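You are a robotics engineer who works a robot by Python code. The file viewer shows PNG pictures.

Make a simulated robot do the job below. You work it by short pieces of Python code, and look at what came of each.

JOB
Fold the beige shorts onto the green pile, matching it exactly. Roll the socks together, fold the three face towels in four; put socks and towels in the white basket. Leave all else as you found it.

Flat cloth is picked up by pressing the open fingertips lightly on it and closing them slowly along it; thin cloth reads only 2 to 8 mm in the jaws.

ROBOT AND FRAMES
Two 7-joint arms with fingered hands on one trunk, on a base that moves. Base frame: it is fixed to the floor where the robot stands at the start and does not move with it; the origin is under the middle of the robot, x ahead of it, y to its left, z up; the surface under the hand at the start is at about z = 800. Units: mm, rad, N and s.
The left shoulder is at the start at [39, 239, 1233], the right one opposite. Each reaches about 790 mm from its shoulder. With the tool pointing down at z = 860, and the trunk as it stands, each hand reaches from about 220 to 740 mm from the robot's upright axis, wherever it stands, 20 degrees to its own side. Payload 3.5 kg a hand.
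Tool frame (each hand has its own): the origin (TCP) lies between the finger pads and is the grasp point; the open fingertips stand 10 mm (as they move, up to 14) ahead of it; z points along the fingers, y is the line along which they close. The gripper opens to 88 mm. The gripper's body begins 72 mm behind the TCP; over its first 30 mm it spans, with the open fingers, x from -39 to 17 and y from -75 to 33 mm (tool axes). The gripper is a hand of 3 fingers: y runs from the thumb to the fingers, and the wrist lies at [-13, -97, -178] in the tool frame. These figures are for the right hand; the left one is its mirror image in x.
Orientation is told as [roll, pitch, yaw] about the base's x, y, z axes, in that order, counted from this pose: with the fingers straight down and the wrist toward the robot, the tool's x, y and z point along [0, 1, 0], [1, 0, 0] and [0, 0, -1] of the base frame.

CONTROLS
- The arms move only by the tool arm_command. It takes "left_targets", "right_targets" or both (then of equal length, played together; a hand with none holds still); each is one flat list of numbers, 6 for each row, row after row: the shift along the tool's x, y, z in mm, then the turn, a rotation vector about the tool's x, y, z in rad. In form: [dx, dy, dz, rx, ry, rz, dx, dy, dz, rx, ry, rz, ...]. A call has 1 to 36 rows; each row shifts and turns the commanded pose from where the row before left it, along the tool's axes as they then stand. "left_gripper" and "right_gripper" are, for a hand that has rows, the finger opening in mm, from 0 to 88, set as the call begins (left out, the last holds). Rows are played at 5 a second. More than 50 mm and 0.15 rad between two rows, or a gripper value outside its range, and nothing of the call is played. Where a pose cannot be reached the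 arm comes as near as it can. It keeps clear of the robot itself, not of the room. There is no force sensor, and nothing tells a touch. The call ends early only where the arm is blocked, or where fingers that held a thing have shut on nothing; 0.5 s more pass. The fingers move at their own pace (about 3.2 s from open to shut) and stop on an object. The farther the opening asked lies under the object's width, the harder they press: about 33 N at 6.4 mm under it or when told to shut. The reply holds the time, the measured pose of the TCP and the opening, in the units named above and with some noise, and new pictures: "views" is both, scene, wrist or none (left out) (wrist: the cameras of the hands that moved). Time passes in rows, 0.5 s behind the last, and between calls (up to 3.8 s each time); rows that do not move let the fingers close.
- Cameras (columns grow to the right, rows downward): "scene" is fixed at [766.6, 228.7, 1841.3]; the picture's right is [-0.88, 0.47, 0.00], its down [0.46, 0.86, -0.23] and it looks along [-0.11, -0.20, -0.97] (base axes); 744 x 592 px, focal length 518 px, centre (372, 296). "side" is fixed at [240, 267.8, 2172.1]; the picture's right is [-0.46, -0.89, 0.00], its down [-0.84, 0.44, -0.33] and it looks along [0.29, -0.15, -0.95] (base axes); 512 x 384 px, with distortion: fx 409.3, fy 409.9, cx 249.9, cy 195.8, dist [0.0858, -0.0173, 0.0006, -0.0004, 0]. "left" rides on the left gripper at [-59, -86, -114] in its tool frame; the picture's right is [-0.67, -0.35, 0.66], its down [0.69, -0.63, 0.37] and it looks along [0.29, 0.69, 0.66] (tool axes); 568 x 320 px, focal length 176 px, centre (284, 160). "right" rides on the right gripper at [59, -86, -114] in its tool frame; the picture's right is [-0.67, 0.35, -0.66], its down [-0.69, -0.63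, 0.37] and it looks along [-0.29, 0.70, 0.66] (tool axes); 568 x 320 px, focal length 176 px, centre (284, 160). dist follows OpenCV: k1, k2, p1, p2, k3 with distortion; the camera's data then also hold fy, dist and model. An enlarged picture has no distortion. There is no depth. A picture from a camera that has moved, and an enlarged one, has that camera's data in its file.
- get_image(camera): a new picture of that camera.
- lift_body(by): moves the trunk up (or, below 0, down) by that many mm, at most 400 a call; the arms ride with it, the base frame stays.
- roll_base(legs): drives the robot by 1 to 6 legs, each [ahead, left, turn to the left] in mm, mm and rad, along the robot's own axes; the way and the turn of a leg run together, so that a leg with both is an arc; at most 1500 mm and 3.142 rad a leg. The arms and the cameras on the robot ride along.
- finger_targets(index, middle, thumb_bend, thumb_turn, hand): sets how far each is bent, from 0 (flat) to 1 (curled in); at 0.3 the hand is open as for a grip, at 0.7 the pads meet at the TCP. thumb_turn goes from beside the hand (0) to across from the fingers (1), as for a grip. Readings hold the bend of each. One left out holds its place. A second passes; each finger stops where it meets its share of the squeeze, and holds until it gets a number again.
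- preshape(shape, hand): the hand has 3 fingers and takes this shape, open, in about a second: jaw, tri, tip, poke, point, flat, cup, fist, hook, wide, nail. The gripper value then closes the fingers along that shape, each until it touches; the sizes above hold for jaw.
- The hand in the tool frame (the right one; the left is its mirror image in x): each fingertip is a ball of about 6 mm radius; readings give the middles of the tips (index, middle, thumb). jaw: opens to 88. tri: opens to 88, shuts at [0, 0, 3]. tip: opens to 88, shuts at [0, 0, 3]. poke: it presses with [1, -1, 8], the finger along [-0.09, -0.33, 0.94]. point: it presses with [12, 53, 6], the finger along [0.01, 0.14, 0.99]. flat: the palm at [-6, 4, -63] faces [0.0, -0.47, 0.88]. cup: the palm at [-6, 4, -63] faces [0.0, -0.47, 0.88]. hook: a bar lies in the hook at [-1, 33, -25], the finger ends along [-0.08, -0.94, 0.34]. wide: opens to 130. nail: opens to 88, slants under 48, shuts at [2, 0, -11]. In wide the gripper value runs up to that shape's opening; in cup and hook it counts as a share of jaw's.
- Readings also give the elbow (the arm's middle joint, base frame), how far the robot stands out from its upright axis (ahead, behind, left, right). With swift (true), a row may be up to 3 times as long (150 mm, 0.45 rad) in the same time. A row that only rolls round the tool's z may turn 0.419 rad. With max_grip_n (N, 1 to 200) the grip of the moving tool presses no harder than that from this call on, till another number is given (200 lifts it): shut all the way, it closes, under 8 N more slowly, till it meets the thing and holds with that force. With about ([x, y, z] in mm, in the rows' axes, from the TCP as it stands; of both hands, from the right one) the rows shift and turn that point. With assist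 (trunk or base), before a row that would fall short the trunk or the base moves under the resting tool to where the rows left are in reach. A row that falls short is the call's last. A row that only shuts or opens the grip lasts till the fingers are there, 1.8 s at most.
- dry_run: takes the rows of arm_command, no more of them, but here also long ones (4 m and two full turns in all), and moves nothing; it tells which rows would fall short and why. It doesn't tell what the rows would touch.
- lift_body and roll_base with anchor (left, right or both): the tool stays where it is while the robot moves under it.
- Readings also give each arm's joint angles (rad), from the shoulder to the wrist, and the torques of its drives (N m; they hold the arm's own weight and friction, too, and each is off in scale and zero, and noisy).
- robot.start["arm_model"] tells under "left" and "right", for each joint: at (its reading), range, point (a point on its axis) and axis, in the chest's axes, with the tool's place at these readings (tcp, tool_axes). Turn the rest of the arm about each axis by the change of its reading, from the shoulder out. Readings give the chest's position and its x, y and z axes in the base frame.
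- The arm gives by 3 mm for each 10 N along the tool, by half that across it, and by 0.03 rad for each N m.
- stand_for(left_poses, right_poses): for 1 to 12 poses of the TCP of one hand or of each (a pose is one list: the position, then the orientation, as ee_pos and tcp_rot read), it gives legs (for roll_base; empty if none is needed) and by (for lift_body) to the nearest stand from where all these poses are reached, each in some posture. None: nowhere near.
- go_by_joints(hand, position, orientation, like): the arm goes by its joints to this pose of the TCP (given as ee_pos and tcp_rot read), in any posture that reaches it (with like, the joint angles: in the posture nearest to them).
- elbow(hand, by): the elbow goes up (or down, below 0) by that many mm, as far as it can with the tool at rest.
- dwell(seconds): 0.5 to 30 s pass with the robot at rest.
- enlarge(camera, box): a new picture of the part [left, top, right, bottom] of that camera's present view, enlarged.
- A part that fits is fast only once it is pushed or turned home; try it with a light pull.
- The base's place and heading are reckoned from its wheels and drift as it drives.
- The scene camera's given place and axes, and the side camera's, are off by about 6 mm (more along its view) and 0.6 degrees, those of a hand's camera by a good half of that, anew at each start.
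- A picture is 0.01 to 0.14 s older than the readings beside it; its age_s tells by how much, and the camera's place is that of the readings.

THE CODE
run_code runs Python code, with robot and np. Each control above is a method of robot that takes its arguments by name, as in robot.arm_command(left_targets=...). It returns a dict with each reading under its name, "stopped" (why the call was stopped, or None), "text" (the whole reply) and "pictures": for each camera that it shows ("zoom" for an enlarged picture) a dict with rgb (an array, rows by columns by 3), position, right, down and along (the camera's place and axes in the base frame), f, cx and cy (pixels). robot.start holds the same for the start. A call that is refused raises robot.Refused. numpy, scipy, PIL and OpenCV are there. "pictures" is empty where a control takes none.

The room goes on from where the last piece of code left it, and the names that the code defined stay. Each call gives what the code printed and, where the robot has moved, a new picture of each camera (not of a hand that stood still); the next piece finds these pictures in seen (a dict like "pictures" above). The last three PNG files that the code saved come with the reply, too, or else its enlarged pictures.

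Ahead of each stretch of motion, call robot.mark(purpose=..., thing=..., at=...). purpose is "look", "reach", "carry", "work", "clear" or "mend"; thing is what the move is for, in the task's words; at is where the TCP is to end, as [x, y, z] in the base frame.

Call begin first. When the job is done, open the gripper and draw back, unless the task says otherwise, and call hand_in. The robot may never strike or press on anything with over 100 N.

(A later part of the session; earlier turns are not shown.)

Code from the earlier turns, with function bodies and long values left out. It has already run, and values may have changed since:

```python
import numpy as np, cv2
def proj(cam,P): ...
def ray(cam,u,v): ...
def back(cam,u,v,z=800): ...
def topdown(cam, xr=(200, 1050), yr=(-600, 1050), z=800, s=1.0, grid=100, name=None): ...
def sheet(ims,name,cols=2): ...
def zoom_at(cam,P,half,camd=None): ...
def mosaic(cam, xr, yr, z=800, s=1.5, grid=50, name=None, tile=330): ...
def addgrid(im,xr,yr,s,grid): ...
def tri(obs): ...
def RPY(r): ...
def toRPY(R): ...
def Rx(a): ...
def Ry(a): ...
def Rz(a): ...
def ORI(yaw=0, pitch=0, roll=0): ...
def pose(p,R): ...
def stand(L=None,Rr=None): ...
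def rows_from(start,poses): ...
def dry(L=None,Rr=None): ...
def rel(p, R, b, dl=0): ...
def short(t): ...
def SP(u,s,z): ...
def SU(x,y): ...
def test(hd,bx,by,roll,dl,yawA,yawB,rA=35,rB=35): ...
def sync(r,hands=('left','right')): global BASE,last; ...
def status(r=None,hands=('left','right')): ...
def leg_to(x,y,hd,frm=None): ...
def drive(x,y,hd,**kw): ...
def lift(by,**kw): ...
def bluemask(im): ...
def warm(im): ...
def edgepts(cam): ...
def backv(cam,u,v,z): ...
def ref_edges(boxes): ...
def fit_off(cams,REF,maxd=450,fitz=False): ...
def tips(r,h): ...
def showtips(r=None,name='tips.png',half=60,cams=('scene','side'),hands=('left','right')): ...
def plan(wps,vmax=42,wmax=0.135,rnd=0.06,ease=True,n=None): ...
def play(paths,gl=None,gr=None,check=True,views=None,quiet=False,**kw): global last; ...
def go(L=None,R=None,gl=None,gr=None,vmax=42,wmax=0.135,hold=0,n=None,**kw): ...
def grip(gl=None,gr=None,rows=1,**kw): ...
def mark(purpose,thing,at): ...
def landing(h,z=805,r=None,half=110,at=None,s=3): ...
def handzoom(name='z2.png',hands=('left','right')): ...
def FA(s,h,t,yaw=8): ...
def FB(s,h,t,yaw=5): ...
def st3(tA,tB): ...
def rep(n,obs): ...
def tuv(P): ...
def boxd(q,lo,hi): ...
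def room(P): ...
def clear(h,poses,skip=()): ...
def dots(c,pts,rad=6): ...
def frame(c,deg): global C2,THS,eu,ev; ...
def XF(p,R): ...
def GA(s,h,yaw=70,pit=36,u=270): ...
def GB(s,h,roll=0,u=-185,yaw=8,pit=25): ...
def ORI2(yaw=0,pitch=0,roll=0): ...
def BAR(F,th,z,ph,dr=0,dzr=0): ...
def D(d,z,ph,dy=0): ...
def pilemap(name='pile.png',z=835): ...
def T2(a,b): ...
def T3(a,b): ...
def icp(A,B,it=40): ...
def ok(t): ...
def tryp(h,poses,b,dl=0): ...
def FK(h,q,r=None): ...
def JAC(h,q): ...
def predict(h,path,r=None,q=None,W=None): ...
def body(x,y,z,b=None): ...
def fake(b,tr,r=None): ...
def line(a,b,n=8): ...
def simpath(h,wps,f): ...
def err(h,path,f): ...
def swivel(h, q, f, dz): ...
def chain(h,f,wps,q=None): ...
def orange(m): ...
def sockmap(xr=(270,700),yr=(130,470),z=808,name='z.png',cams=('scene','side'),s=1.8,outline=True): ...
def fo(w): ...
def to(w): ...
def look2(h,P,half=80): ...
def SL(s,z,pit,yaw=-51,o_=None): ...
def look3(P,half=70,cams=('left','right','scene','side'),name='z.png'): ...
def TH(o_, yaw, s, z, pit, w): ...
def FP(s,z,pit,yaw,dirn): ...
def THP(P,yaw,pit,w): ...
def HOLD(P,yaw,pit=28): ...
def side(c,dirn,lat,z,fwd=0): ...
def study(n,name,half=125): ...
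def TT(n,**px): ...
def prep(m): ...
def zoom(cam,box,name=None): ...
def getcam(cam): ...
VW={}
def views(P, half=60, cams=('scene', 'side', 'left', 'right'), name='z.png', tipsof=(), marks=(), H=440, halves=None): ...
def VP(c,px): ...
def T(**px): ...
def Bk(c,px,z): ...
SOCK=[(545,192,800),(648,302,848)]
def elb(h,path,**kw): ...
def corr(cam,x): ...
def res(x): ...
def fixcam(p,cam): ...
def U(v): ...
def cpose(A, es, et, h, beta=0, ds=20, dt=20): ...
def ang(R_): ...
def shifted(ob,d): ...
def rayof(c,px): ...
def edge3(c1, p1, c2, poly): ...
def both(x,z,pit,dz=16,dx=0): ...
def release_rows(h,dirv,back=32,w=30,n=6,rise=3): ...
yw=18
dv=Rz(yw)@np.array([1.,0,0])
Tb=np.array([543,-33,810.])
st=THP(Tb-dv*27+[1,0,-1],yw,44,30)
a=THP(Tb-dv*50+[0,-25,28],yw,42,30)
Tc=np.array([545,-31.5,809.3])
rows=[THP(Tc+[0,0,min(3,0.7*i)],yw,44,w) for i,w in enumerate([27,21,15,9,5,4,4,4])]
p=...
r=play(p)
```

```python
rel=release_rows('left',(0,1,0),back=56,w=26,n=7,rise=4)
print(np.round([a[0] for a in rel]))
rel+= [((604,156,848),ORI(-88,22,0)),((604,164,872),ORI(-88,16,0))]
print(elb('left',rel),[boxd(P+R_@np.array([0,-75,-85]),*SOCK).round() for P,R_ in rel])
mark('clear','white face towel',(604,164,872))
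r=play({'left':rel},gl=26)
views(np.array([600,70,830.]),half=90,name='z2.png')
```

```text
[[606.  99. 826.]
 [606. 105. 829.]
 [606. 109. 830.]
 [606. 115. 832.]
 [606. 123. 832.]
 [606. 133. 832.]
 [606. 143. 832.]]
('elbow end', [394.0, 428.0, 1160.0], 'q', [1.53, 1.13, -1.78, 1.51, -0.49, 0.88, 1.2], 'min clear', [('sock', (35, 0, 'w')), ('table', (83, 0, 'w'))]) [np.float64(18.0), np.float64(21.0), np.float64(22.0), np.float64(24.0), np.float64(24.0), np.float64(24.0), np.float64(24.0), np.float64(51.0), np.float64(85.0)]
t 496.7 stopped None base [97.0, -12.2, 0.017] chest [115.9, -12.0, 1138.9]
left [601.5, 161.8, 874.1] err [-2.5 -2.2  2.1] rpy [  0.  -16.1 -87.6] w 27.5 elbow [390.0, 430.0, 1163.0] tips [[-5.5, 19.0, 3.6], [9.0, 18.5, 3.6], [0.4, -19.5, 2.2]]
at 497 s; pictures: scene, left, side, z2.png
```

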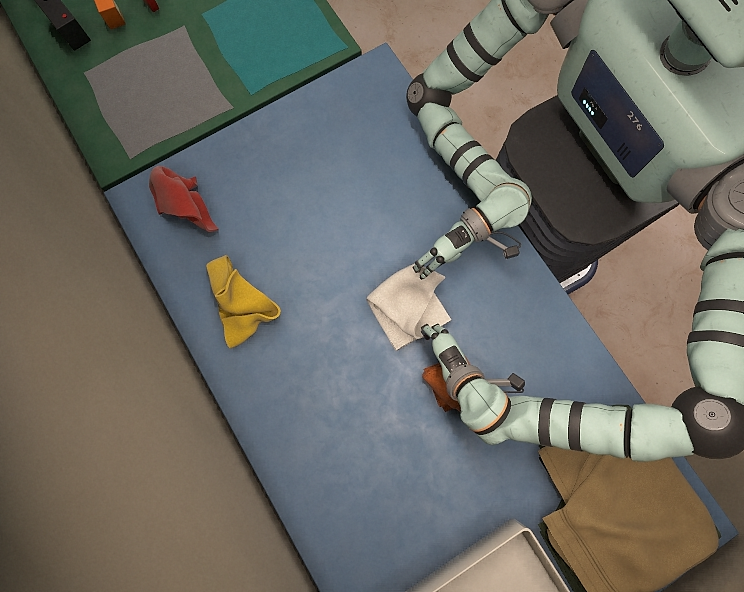

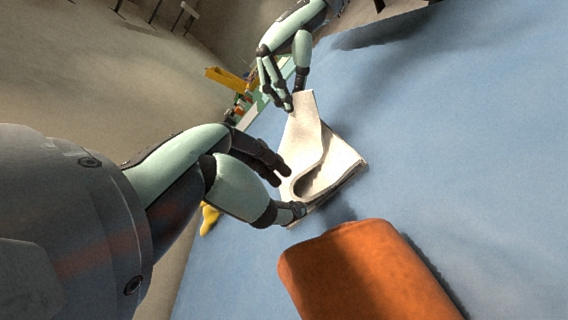

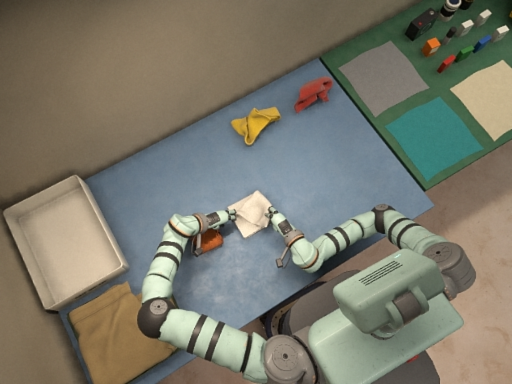

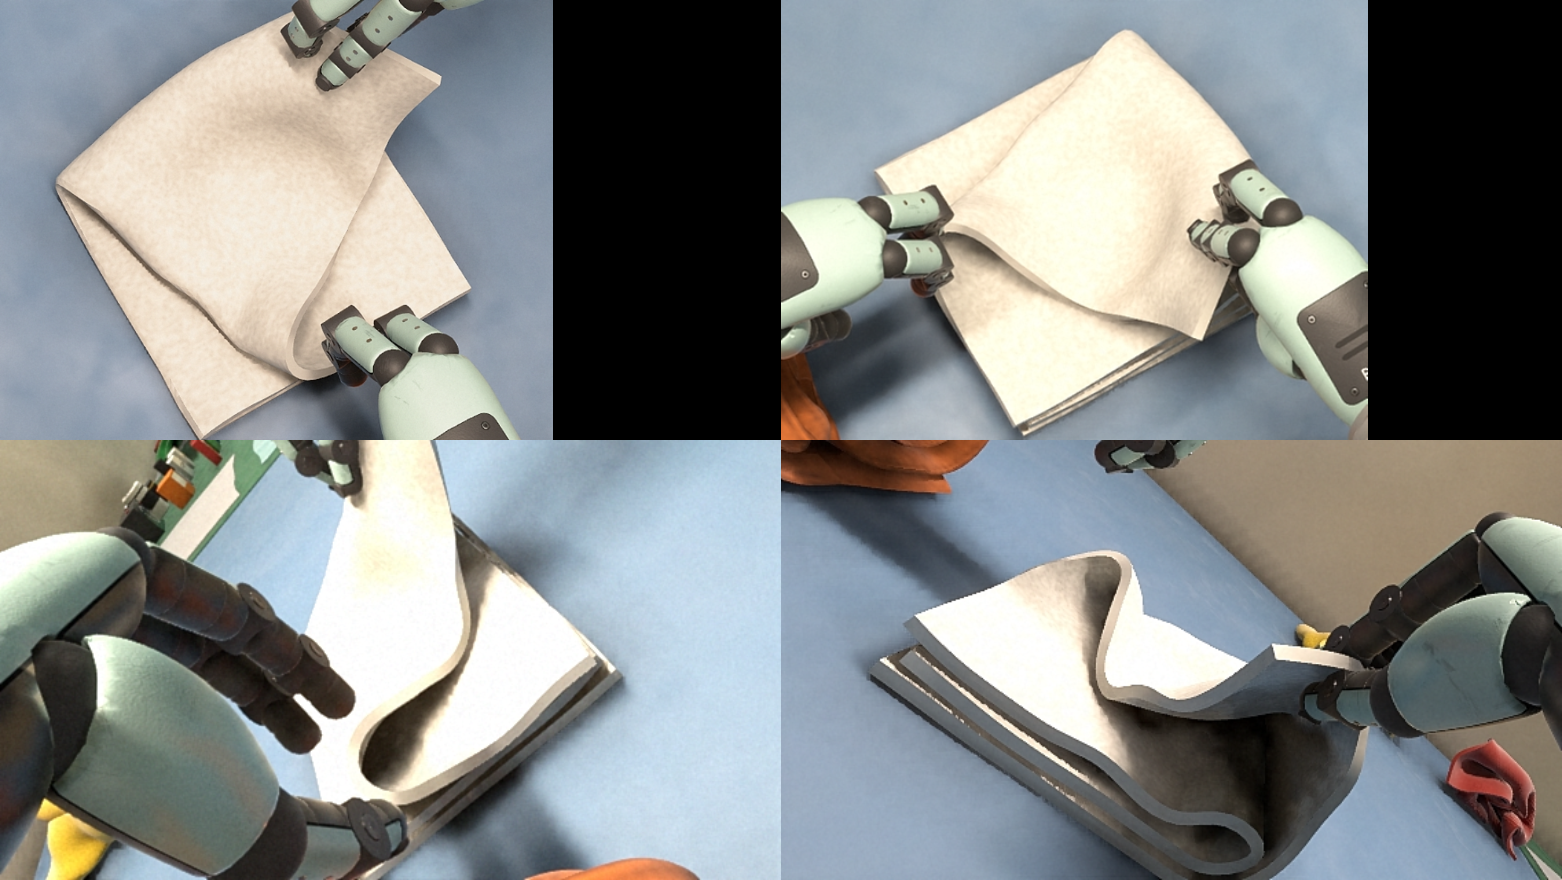

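```python
p=plan({'right':[((564,68,862),ORI(2,40,0)),((562,92,828),ORI(1,40,0))]},vmax=15)
print(elb('right',p['right']))
mark('work','white face towel',(561,92,830))
r=play(p)
views(np.array([600,70,825.]),half=90,name='z2.png')
```

```text
('elbow end', [359.0, -211.0, 903.0], 'q', [0.85, 0.08, -1.3, 1.61, -0.05, -1.93, 2.12], 'min clear', [('table', (45, 7, 'elbow')), ('sock', (159, 7, 'w'))])
t 498.6 stopped None base [97.0, -12.2, 0.017] chest [115.9, -11.8, 1138.5]
right [561.4, 93.1, 831.1] err [-0.6  1.1  3.1] rpy [  0.1 -40.1   1. ] w 0.0 elbow [357.0, -211.0, 901.9] tips [[7.1, 1.6, 2.2], [-9.3, 1.6, 4.2], [0.8, -8.9, 3.3]]
at 499 s; pictures: scene, right, side, z2.png
```

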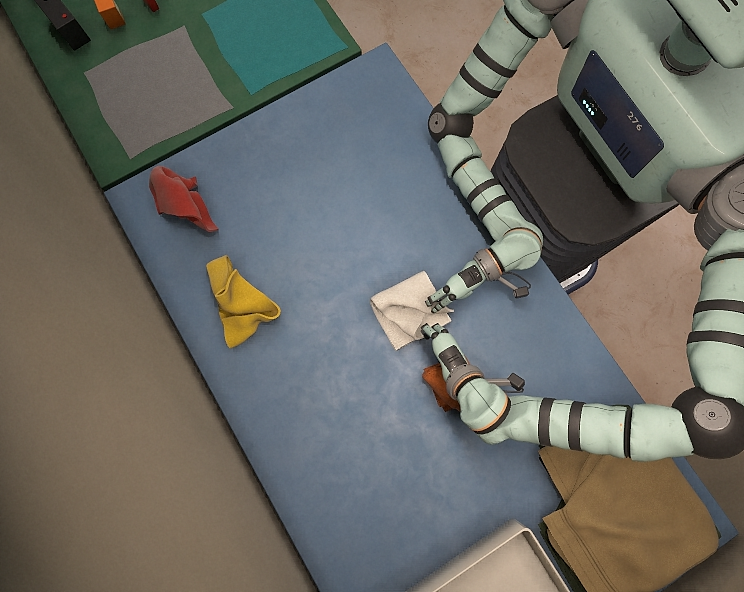

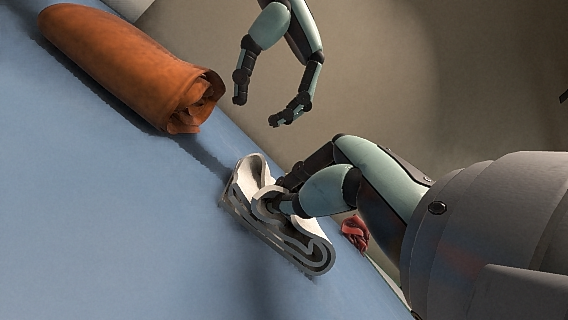

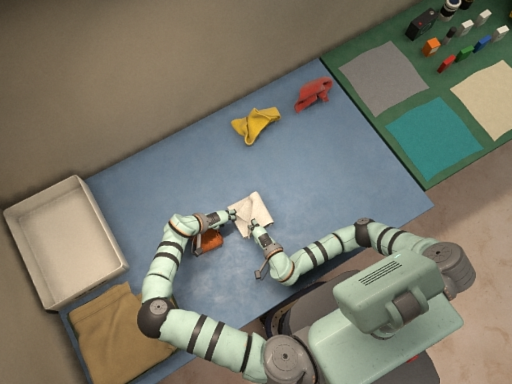

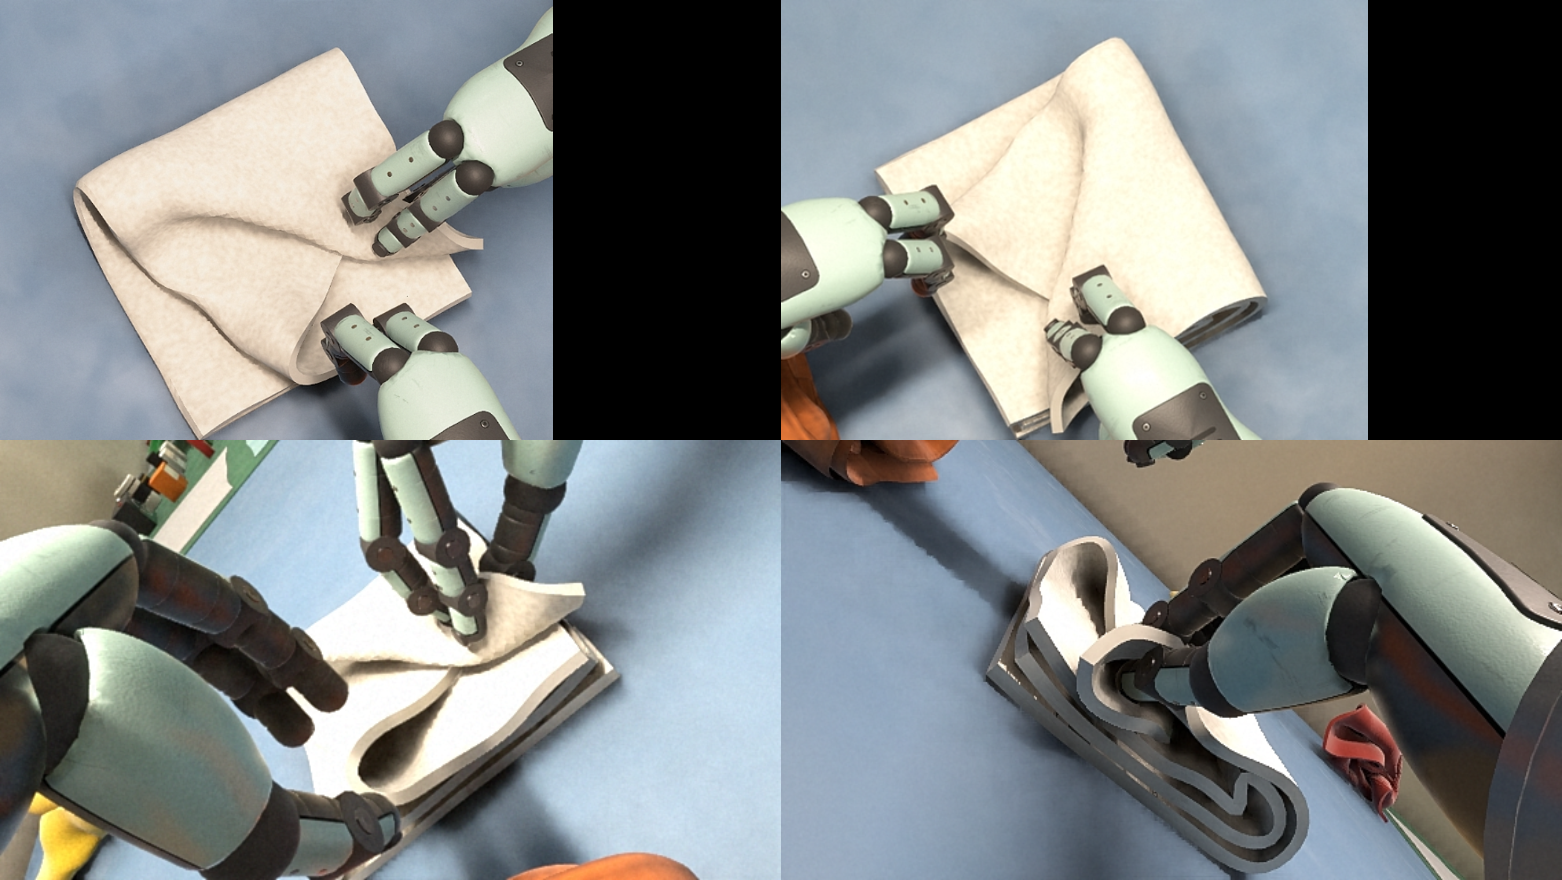

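```python
p=plan({'right':[((566,80,856),ORI(1,40,0)),((590,62,880),ORI(0,36,0))]},vmax=15)
print(elb('right',p['right']))
mark('mend','white face towel',(590,62,880))
r=play(p)
views(np.array([605,80,835.]),half=85,name='z2.png')
```

```text
('elbow end', [377.0, -232.0, 916.0], 'q', [0.88, 0.16, -1.13, 1.77, 0.11, -1.97, 1.96], 'min clear', [('table', (45, 0, 'elbow')), ('sock', (160, 0, 'w'))])
t 500.3 stopped None base [97.0, -12.2, 0.017] chest [116.0, -11.7, 1138.9]
right [589.5, 62.6, 882.9] err [-0.5  0.6  2.9] rpy [  0.2 -36.1  -0.2] w 0.0 elbow [376.0, -232.0, 915.0] tips [[7.1, 1.6, 2.2], [-9.3, 1.6, 4.2], [0.8, -8.9, 3.3]]
at 500 s; pictures: scene, right, side, z2.png
```

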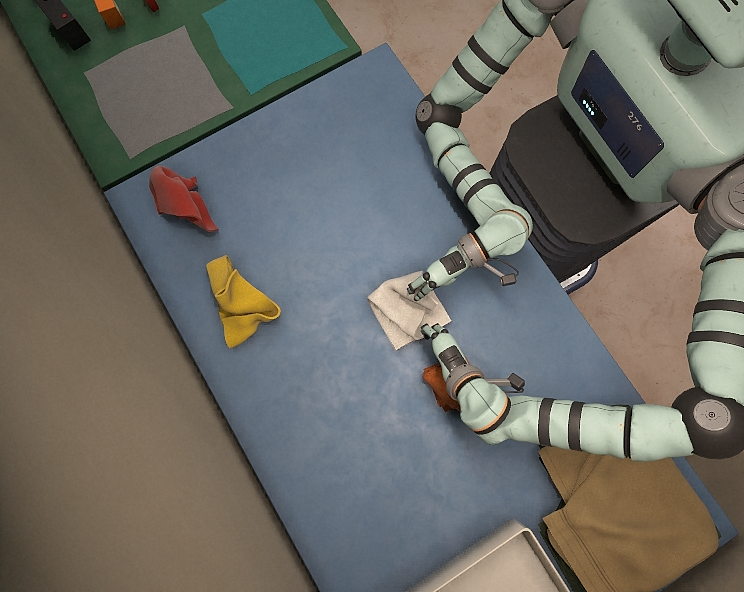

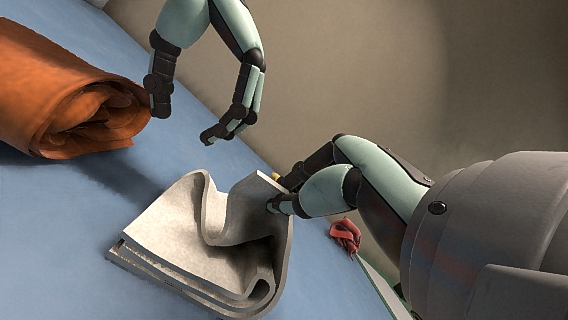

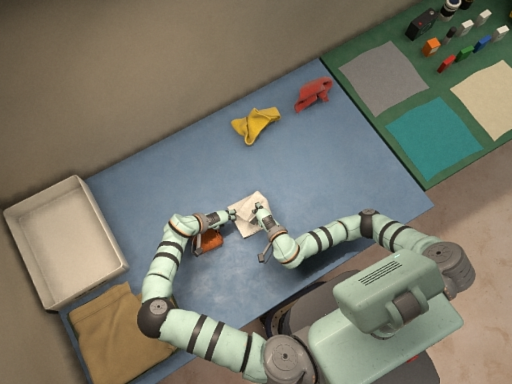

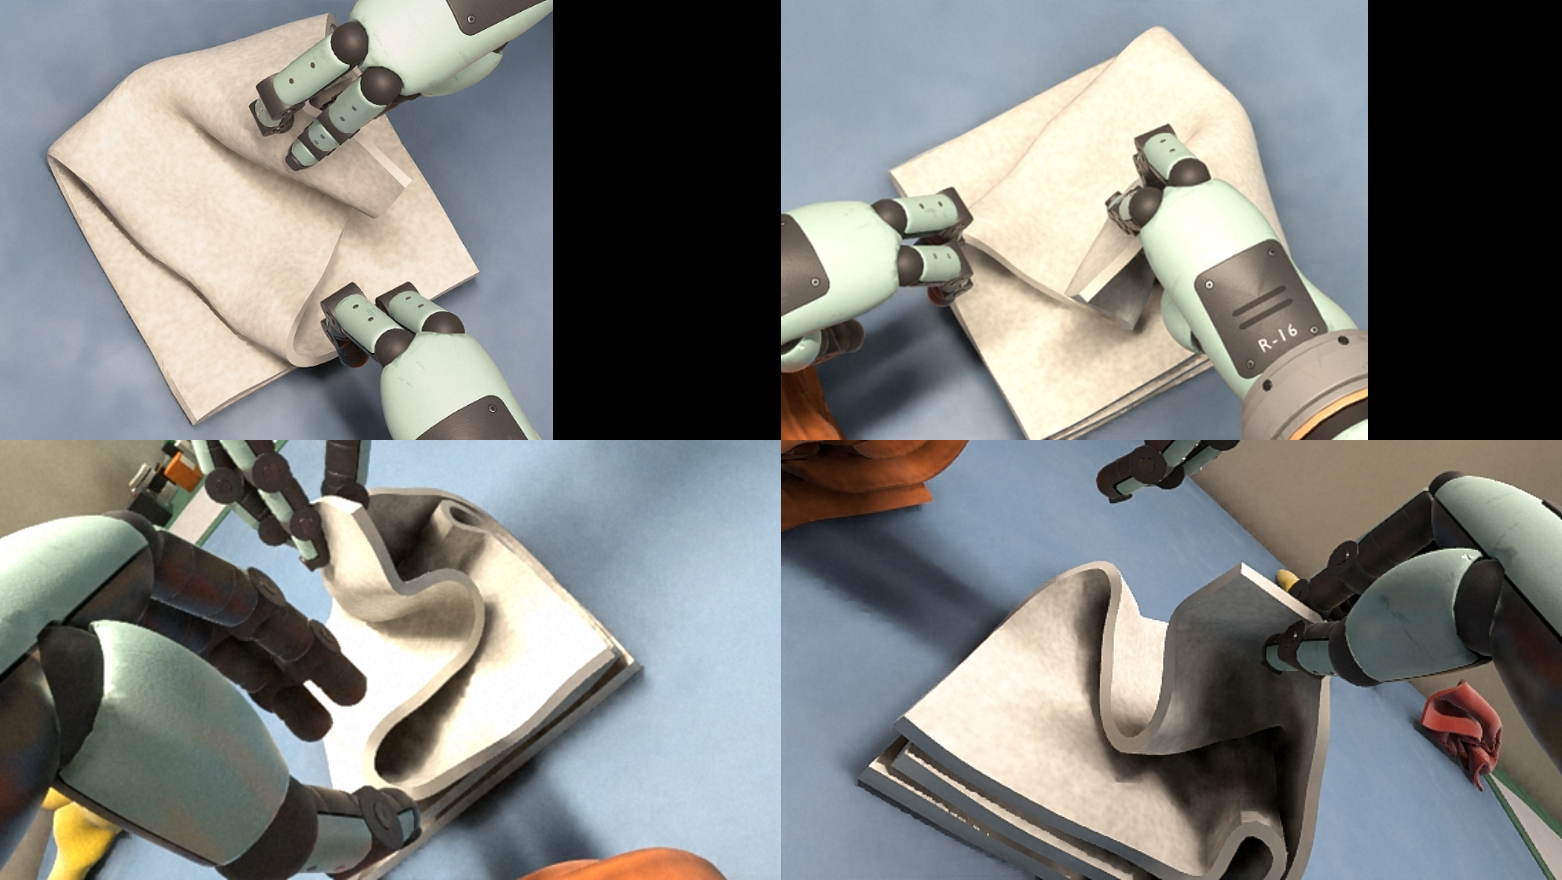

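```python
lp=[(612,648),(585,672),(555,700),(520,728),(490,752),(455,772),(425,788),(395,792),(376,782),(370,762),(380,738),(405,712),(440,688),(465,665),(478,635),(478,605),(465,582),(445,575),(420,585),(400,588),(385,565),(370,535),(358,508)]
rp=[(900,718),(935,690),(965,660),(1000,622),(1030,595),(1060,573),(1090,565),(1110,567),(1117,585),(1112,620),(1106,670),(1107,715),(1118,740),(1135,745),(1152,732),(1165,700),(1168,660),(1172,630),(1190,605),(1215,585),(1242,566)]
sp=[(478,270),(440,293),(380,325),(335,355),(310,366),(293,360),(292,335),(302,305),(322,275),(338,240),(352,212),(375,215),(392,198),(408,180)]
prev=None;s=0
for px in lp:
    a=edge3('left',px,'right',rp); b=edge3('left',px,'scene',sp)
    print(px,a,b)
```

```text
(612, 648) (array([542.4, 130.9, 819.1]), 0.5) (array([543.9,  82.7, 771.5]), 0.1)
(585, 672) (array([552.6, 130.5, 817.6]), 0.0) (array([557.2,  87.3, 775.2]), 0.0)
(555, 700) (array([565. , 131.1, 817.1]), 0.0) (array([573.4,  86.8, 773.2]), 0.1)
(520, 728) (array([578.6, 132.5, 818.5]), 0.1) (array([578.8, 132.3, 818.2]), 0.1)
(490, 752) (array([590.7, 133.3, 819.2]), 0.1) (array([601.2, 105.3, 791.8]), 0.1)
(455, 772) (array([603.2, 133.5, 822.3]), 0.1) (array([612.7, 113.3, 802.9]), 0.0)
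(425, 788) (array([646.8,  73.4, 768.2]), 0.0) (array([613.5, 134.7, 826.4]), 0.0)
(395, 792) (array([623.6, 129.6, 828.7]), 0.0) (array([620.4, 134.9, 833.5]), 0.0)
(376, 782) (array([626.8, 125. , 833.3]), 0.0) (array([620.4, 135.8, 842.4]), 0.0)
(370, 762) (array([661.1,  54.9, 786. ]), 0.1) (array([614.8, 137.1, 850.9]), 0.0)
(380, 738) (array([644.6,  60.3, 797. ]), 0.0) (array([606.4, 136.6, 854.8]), 0.0)
(405, 712) (array([599.7, 125.2, 847.3]), 0.0) (array([595.3, 135.6, 855.1]), 0.0)
(440, 688) (array([585. , 129.4, 848.5]), 0.0) (array([583.2, 135.3, 852.9]), 0.1)
(465, 665) (array([574.3, 130.7, 849.7]), 0.0) (array([583.8,  93.8, 821.7]), 0.1)
(478, 635) (array([565.2, 130.3, 854.2]), 0.1) (array([564.2, 135.7, 858.2]), 0.0)
(478, 605) (array([559. , 129.5, 861.3]), 0.0) (array([558. , 135.9, 865.6]), 0.0)
(465, 582) (array([559.2, 110.9, 858.1]), 0.0) (array([555.7, 136.5, 873.9]), 0.0)
(445, 575) (array([565.1,  87.4, 851.3]), 0.0) (array([557.7, 137. , 879.9]), 0.0)
(420, 585) (array([571.9,  95. , 859.5]), 0.0) (array([571.5,  97.2, 860.7]), 0.1)
(400, 588) (array([576.6,  96.7, 864.9]), 0.0) (array([576. ,  99. , 866.1]), 0.0)
(385, 565) (array([573.7,  97.8, 875.2]), 0.0) (array([573.5,  98.8, 875.6]), 0.0)
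(370, 535) (array([569.5,  97.8, 886. ]), 0.0) (array([569.5,  98.1, 886.1]), 0.0)
(358, 508) (array([565.6,  97.7, 893.7]), 1.0) (array([565.9,  97.3, 894.6]), 0.1)
at 500 s; pictures: none, as the robot has not moved
```

```python
RLp=ORI(-88,34,0)
stL=THP((592,148,846),-88,34,27)
p=plan({'right':[((532,24,888),ORI(8,38,0))],'left':[stL]},vmax=18)
print(elb('right',p['right']),elb('left',p['left']),[boxd(P+R_@np.array([0,-75,-85]),*SOCK).round() for P,R_ in p['left']])
mark('mend','far corner of the white face towel',(592,100,850))
r=play(p)
views(np.array([585,90,850.]),half=75,name='z2.png',tipsof=('left',))
```

```text
('elbow end', [362.0, -295.0, 907.0], 'q', [0.79, 0.35, -1.22, 2.11, 0.08, -1.98, 1.93], 'min clear', [('table', (49, 5, 'elbow')), ('table2', (171, 5, 'elbow'))]) ('elbow end', [383.0, 435.0, 1097.0], 'q', [1.25, 1.08, -1.54, 1.45, -0.3, 0.98, 0.9], 'min clear', [('sock', (51, 5, 'w')), ('pile', (94, 5, 'w'))]) [np.float64(83.0), np.float64(74.0), np.float64(63.0), np.float64(52.0), np.float64(43.0), np.float64(40.0)]
t 501.9 stopped None base [97.0, -12.2, 0.017] chest [116.0, -12.0, 1138.4]
right [531.3, 24.0, 890.4] err [-0.7  0.   2.4] rpy [  0.1 -38.1   7.9] w 0.0 elbow [360.0, -294.0, 905.0] tips [[7.1, 1.6, 2.2], [-9.3, 1.6, 4.2], [0.8, -8.9, 3.3]]
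left [590.2, 130.6, 862.1] err [-2.3 -2.   2.3] rpy [  0.  -34.1 -87.9] w 27.5 elbow [379.0, 437.0, 1101.0] tips [[-5.5, 19.0, 3.6], [9.0, 18.5, 3.6], [0.4, -19.5, 2.2]]
at 502 s; pictures: scene, right, left, side, z2.png
```

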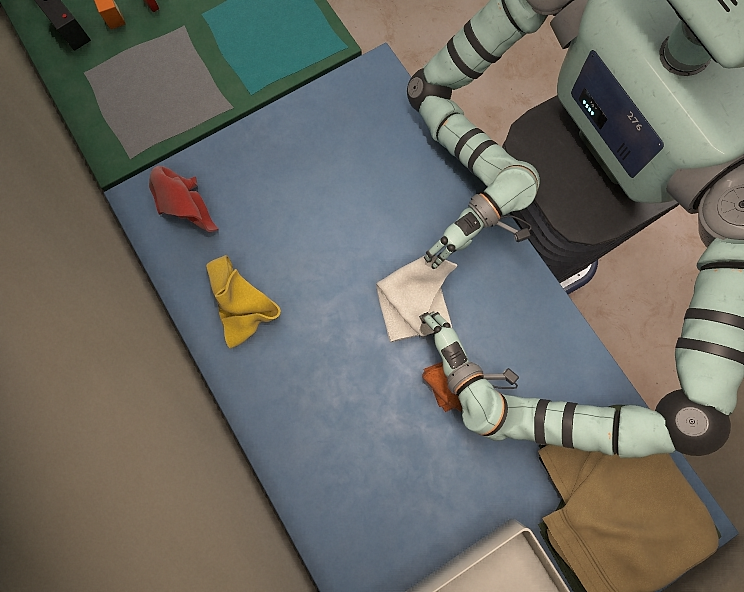

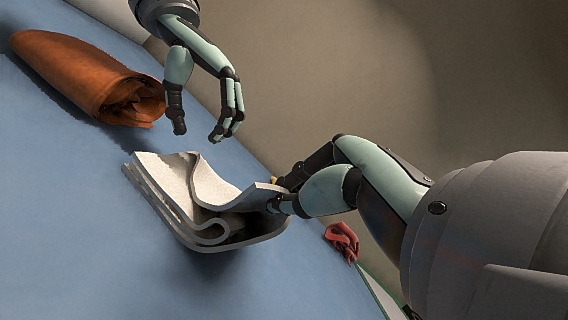

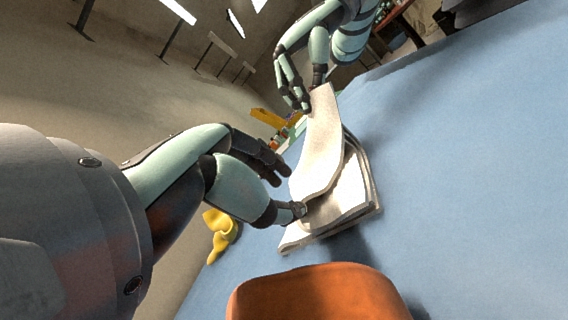

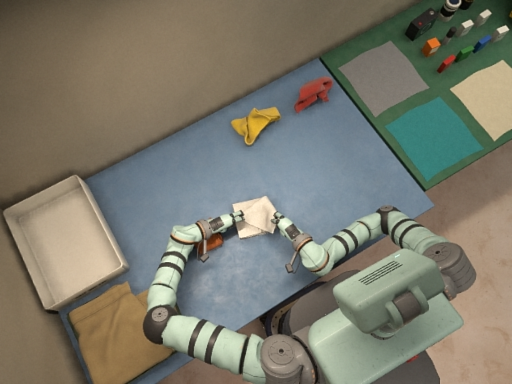

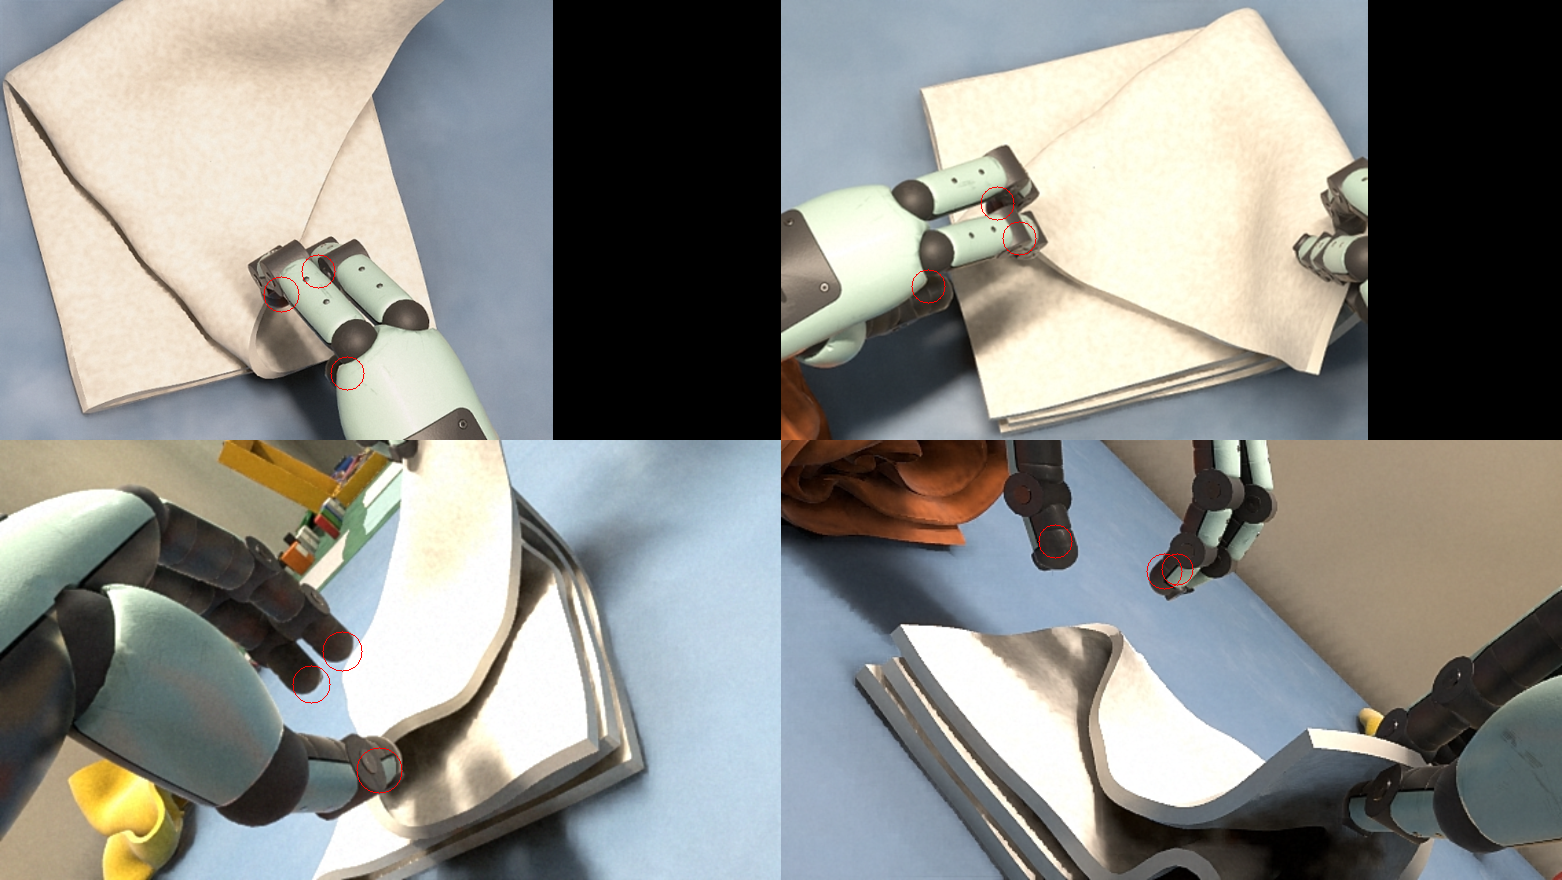

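```python
def dpoly(uv,poly):
    poly=np.array(poly,float); a=poly[:-1]; b=poly[1:]; t=np.clip(((uv-a)*(b-a)).sum(1)/((b-a)**2).sum(1),0,1)
    return np.linalg.norm(a+(b-a)*t[:,None]-uv,axis=1).min()
def toS(c,P): z,k,x0,y0=VW[c]; return proj(z,P)*k+[x0,y0]
def curve3(c1,px,others,zr=(802,1300)):
    o,d=rayof(c1,px); best=(1e9,)
    for t in np.arange(40,1500,1.0):
        P=o+d*t
        if not zr[0]<P[2]<zr[1]: continue
        e=[dpoly(toS(c,P),pl) for c,pl in others.items()]
        s=np.nansum(np.square(e)) if not np.isnan(e).any() else 1e9
        if s<best[0]: best=(s,P.round(1),np.round(e))
    return best[1:]
lp=[(592,745),(555,765),(520,787),(485,812),(450,828),(420,833),(395,825),(381,805),(378,780),(385,752),(410,730),(445,710),(470,692),(492,660),(510,620),(517,570),(515,520),(508,470)]
rp=[(900,628),(950,629),(990,637),(1040,631),(1085,624),(1112,626),(1119,638),(1108,665),(1096,700),(1094,735),(1100,775),(1120,800),(1160,815),(1200,815),(1240,795),(1280,762),(1310,735)]
sp=[(432,322),(380,340),(325,360),(290,372),(262,377),(252,365),(255,335),(270,305),(290,265),(305,225),(328,175),(352,132),(378,85),(405,35)]
dp=[(990,415),(975,350),(955,285),(955,225),(985,215),(1040,255),(1085,285),(1140,303),(1190,325),(1240,345),(1280,360),(1320,372)]
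prev=None;s=0
for px in lp:
    P,e=curve3('left',px,{'right':rp,'scene':sp,'side':dp},zr=(812,920))
    if prev is not None: s+=np.linalg.norm(P-prev)
    prev=P; print(px,P,e,round(s))
print('lower corners',Bk('scene',(83,412),806),Bk('side',(921,90),808),Bk('side',(1000,430),803),Bk('left',(642,771),802),'kink',T(scene=(6,82),side=(1250,10)),Bk('scene',(6,82),815))
```

```text
(592, 745) [549.4 141.9 817.3] [0. 2. 6.] 0
(555, 765) [559.8 140.3 817.7] [2. 2. 3.] 11
(520, 787) [571.5 137.3 816.4] [1. 1. 3.] 23
(485, 812) [584.3 135.5 815.3] [2. 0. 1.] 36
(450, 828) [595.9 133.8 816.5] [2. 0. 1.] 47
(420, 833) [605.2 130.7 818.9] [0. 4. 5.] 58
(395, 825) [611.2 126.3 823.1] [3. 4. 2.] 66
(381, 805) [611.1 122.7 829.1] [1. 2. 2.] 73
(378, 780) [608.1 117.4 833.4] [2. 0. 0.] 81
(385, 752) [601.6 112.4 836.7] [2. 1. 1.] 89
(410, 730) [592.7 106.9 834.3] [1. 1. 3.] 100
(445, 710) [581.8 100.7 828.9] [0. 4. 2.] 114
(470, 692) [573.5  94.3 824.9] [1. 6. 4.] 125
(492, 660) [562.4  85.1 824.3] [5. 4. 2.] 139
(510, 620) [549.6  75.2 826.7] [8. 1. 1.] 156
(517, 570) [536.3  65.3 835.1] [8. 3. 5.] 174
(515, 520) [524.7  57.  846.6] [ 7.  5. 10.] 193
(508, 470) [514.3  52.6 860.7] [ 7.  7. 10.] 211
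lower corners [670.8 109.9 806. ] [666.8 111.5 808. ] [544.1 142.6 803. ] [546.  140.2 802. ] kink (array([638.4,  -7.1, 810.3]), [0.3, 0.3]) [639.   -6.3 815. ]
at 502 s; pictures: none, as the robot has not moved
```

```python
cor=np.array([2.3,2,-2.3])
T1=np.array([586,122,825.5]); T2=np.array([588,88,824.5])
p=plan({'left':[THP(T1+cor,-86,38,27),THP(T2+cor,-86,38,27)]},vmax=[14,10])
print(elb('left',p['left']))
r=play(p)
print(tips(r,'left').round(1))
views(np.array([590,95,832.]),half=55,name='z2.png',tipsof=('left',))
```

```text
('elbow end', [393.0, 412.0, 1062.0], 'q', [1.17, 0.96, -1.48, 1.44, -0.22, 0.84, 0.87], 'min clear', [('sock', (15, 7, 'w')), ('table', (63, 7, 'w'))])
t 504.4 stopped None base [97.0, -12.2, 0.017] chest [116.0, -12.2, 1138.3]
left [588.7, 73.9, 838.7] err [-2.6 -1.7  1.7] rpy [  0.  -38.1 -85.8] w 27.5 elbow [389.0, 415.0, 1064.0] tips [[-5.5, 19.0, 3.6], [9.0, 18.5, 3.6], [0.4, -19.5, 2.2]]
[[584.5  56.4 847.6]
 [598.9  57.8 847.3]
 [588.1  87.9 824.9]]
at 504 s; pictures: scene, left, side, z2.png
```

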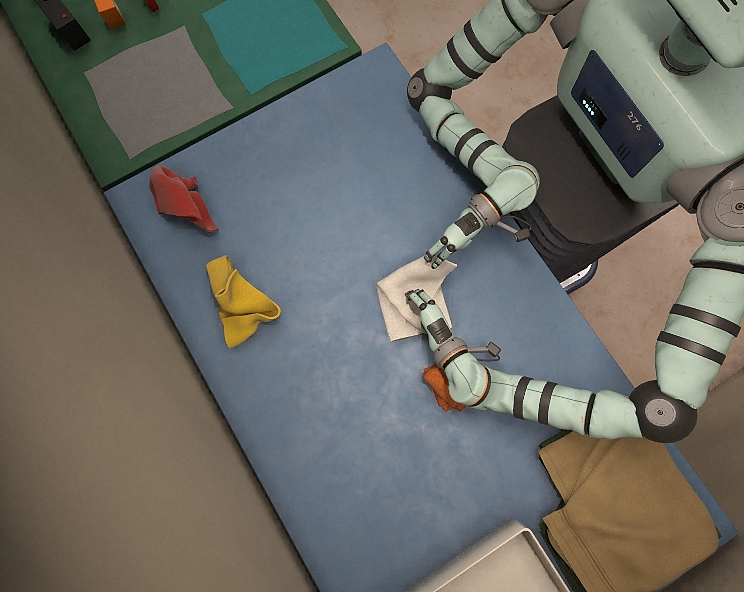

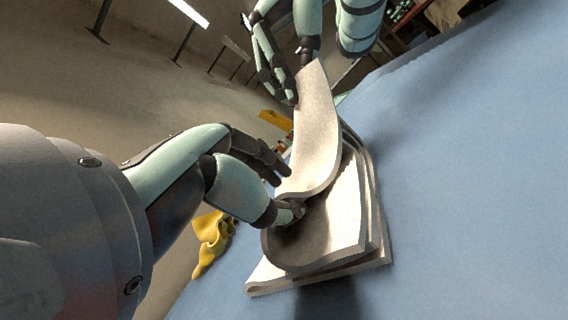

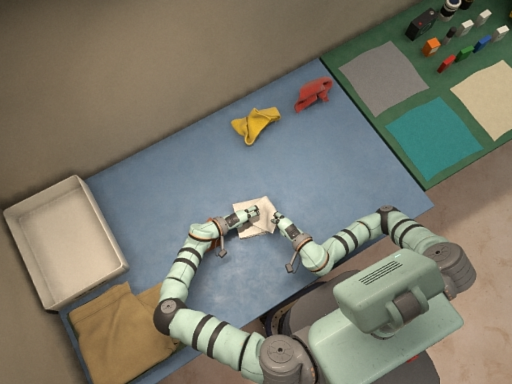

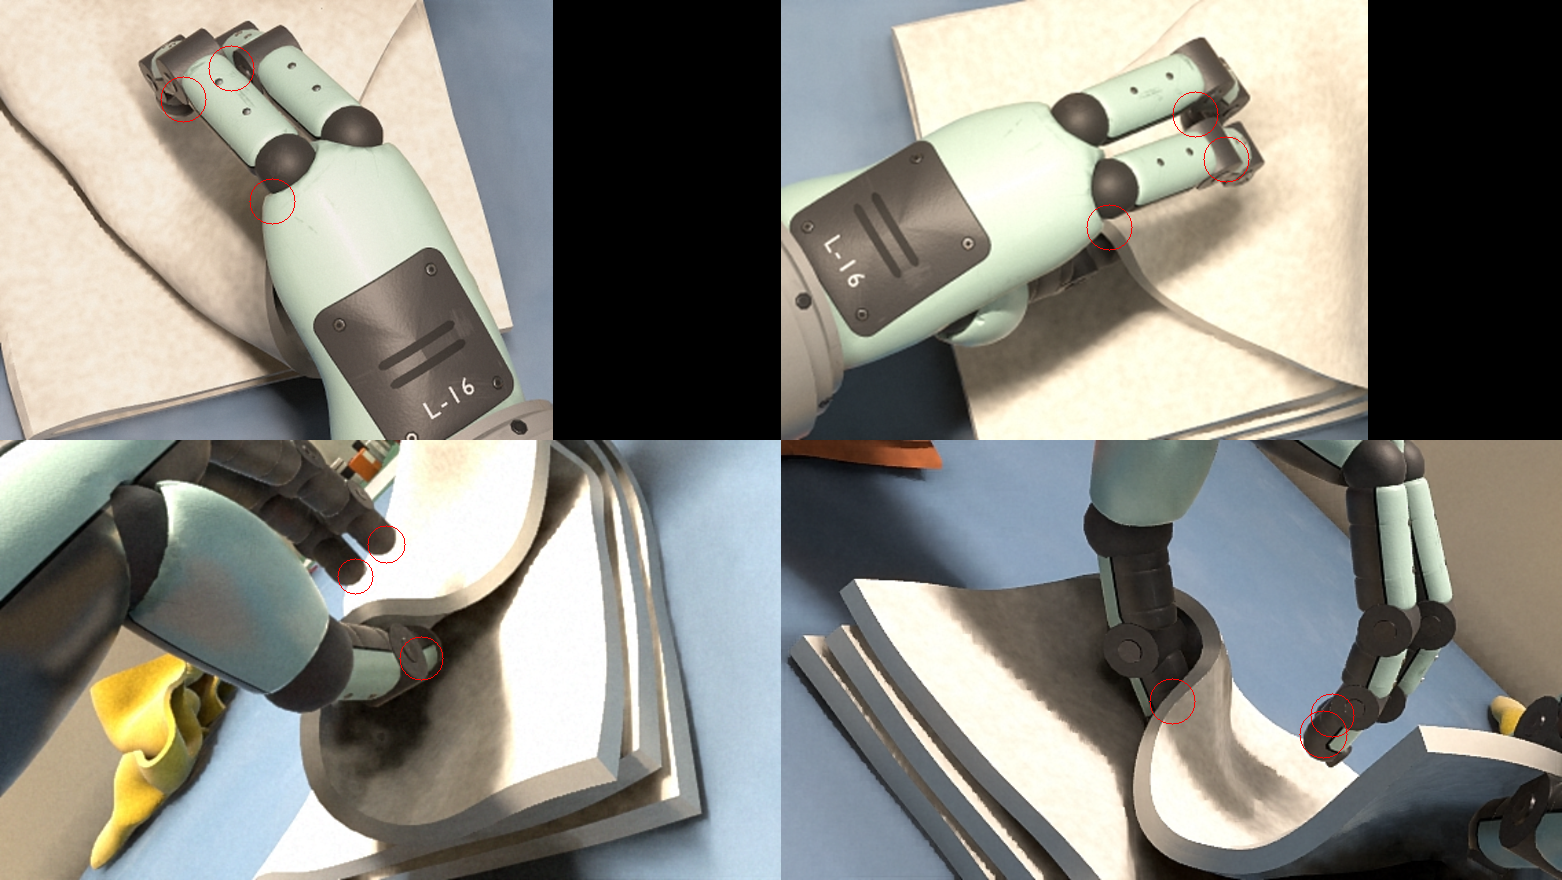

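```python
T3=np.array([580,81,826.])
rows=[THP(T2+(T3-T2)*min(1,(i+1)/2)+cor+[0,0,min(4,max(0,i-1))],-86,38,w) for i,w in enumerate([26,20,14,8,5,5,5])]
r=play({'left':rows},gl=0,check=False,max_grip_n=8,quiet=True)
p=plan({'left':[THP(np.array([603,90,850])+cor,-92,36,5),THP(np.array([634,97,840])+cor,-100,34,5)],'right':[((538,38,890),ORI(2,38,0)),((543,55,886),ORI(-6,38,0))]},vmax=13)
print(elb('left',p['left']),elb('right',p['right']))
r=play(p)
views(np.array([605,90,840.]),half=80,name='z2.png')
```

```text
('elbow end', [437.0, 347.0, 1071.0], 'q', [1.34, 0.74, -1.6, 0.93, -0.48, 1.42, 0.75], 'min clear', [('sock', (16, 0, 'w')), ('table', (64, 0, 'w'))]) ('elbow end', [338.0, -214.0, 887.0], 'q', [0.75, 0.06, -1.14, 1.85, 0.0, -2.18, 2.0], 'min clear', [('table', (29, 5, 'elbow')), ('table2', (174, 0, 'elbow'))])
t 508.1 stopped None base [97.0, -12.2, 0.017] chest [116.0, -12.0, 1138.8]
left [633.1, 91.6, 847.0] err [-2.1 -1.2  1.7] rpy [  0.  -34.2 -99.8] w 0.0 elbow [433.0, 353.0, 1075.0] tips [[-3.8, 2.9, 5.1], [9.9, 1.7, 4.0], [0.8, -9.9, 4.2]]
right [542.9, 55.6, 888.3] err [-0.1  0.6  2.3] rpy [  0.  -37.9  -5.8] w 0.0 elbow [338.0, -214.0, 888.0] tips [[3.8, 1.6, 3.1], [-9.3, 1.7, 3.4], [-0.8, -8.2, 4.7]]
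at 508 s; pictures: scene, right, left, side, z2.png
```

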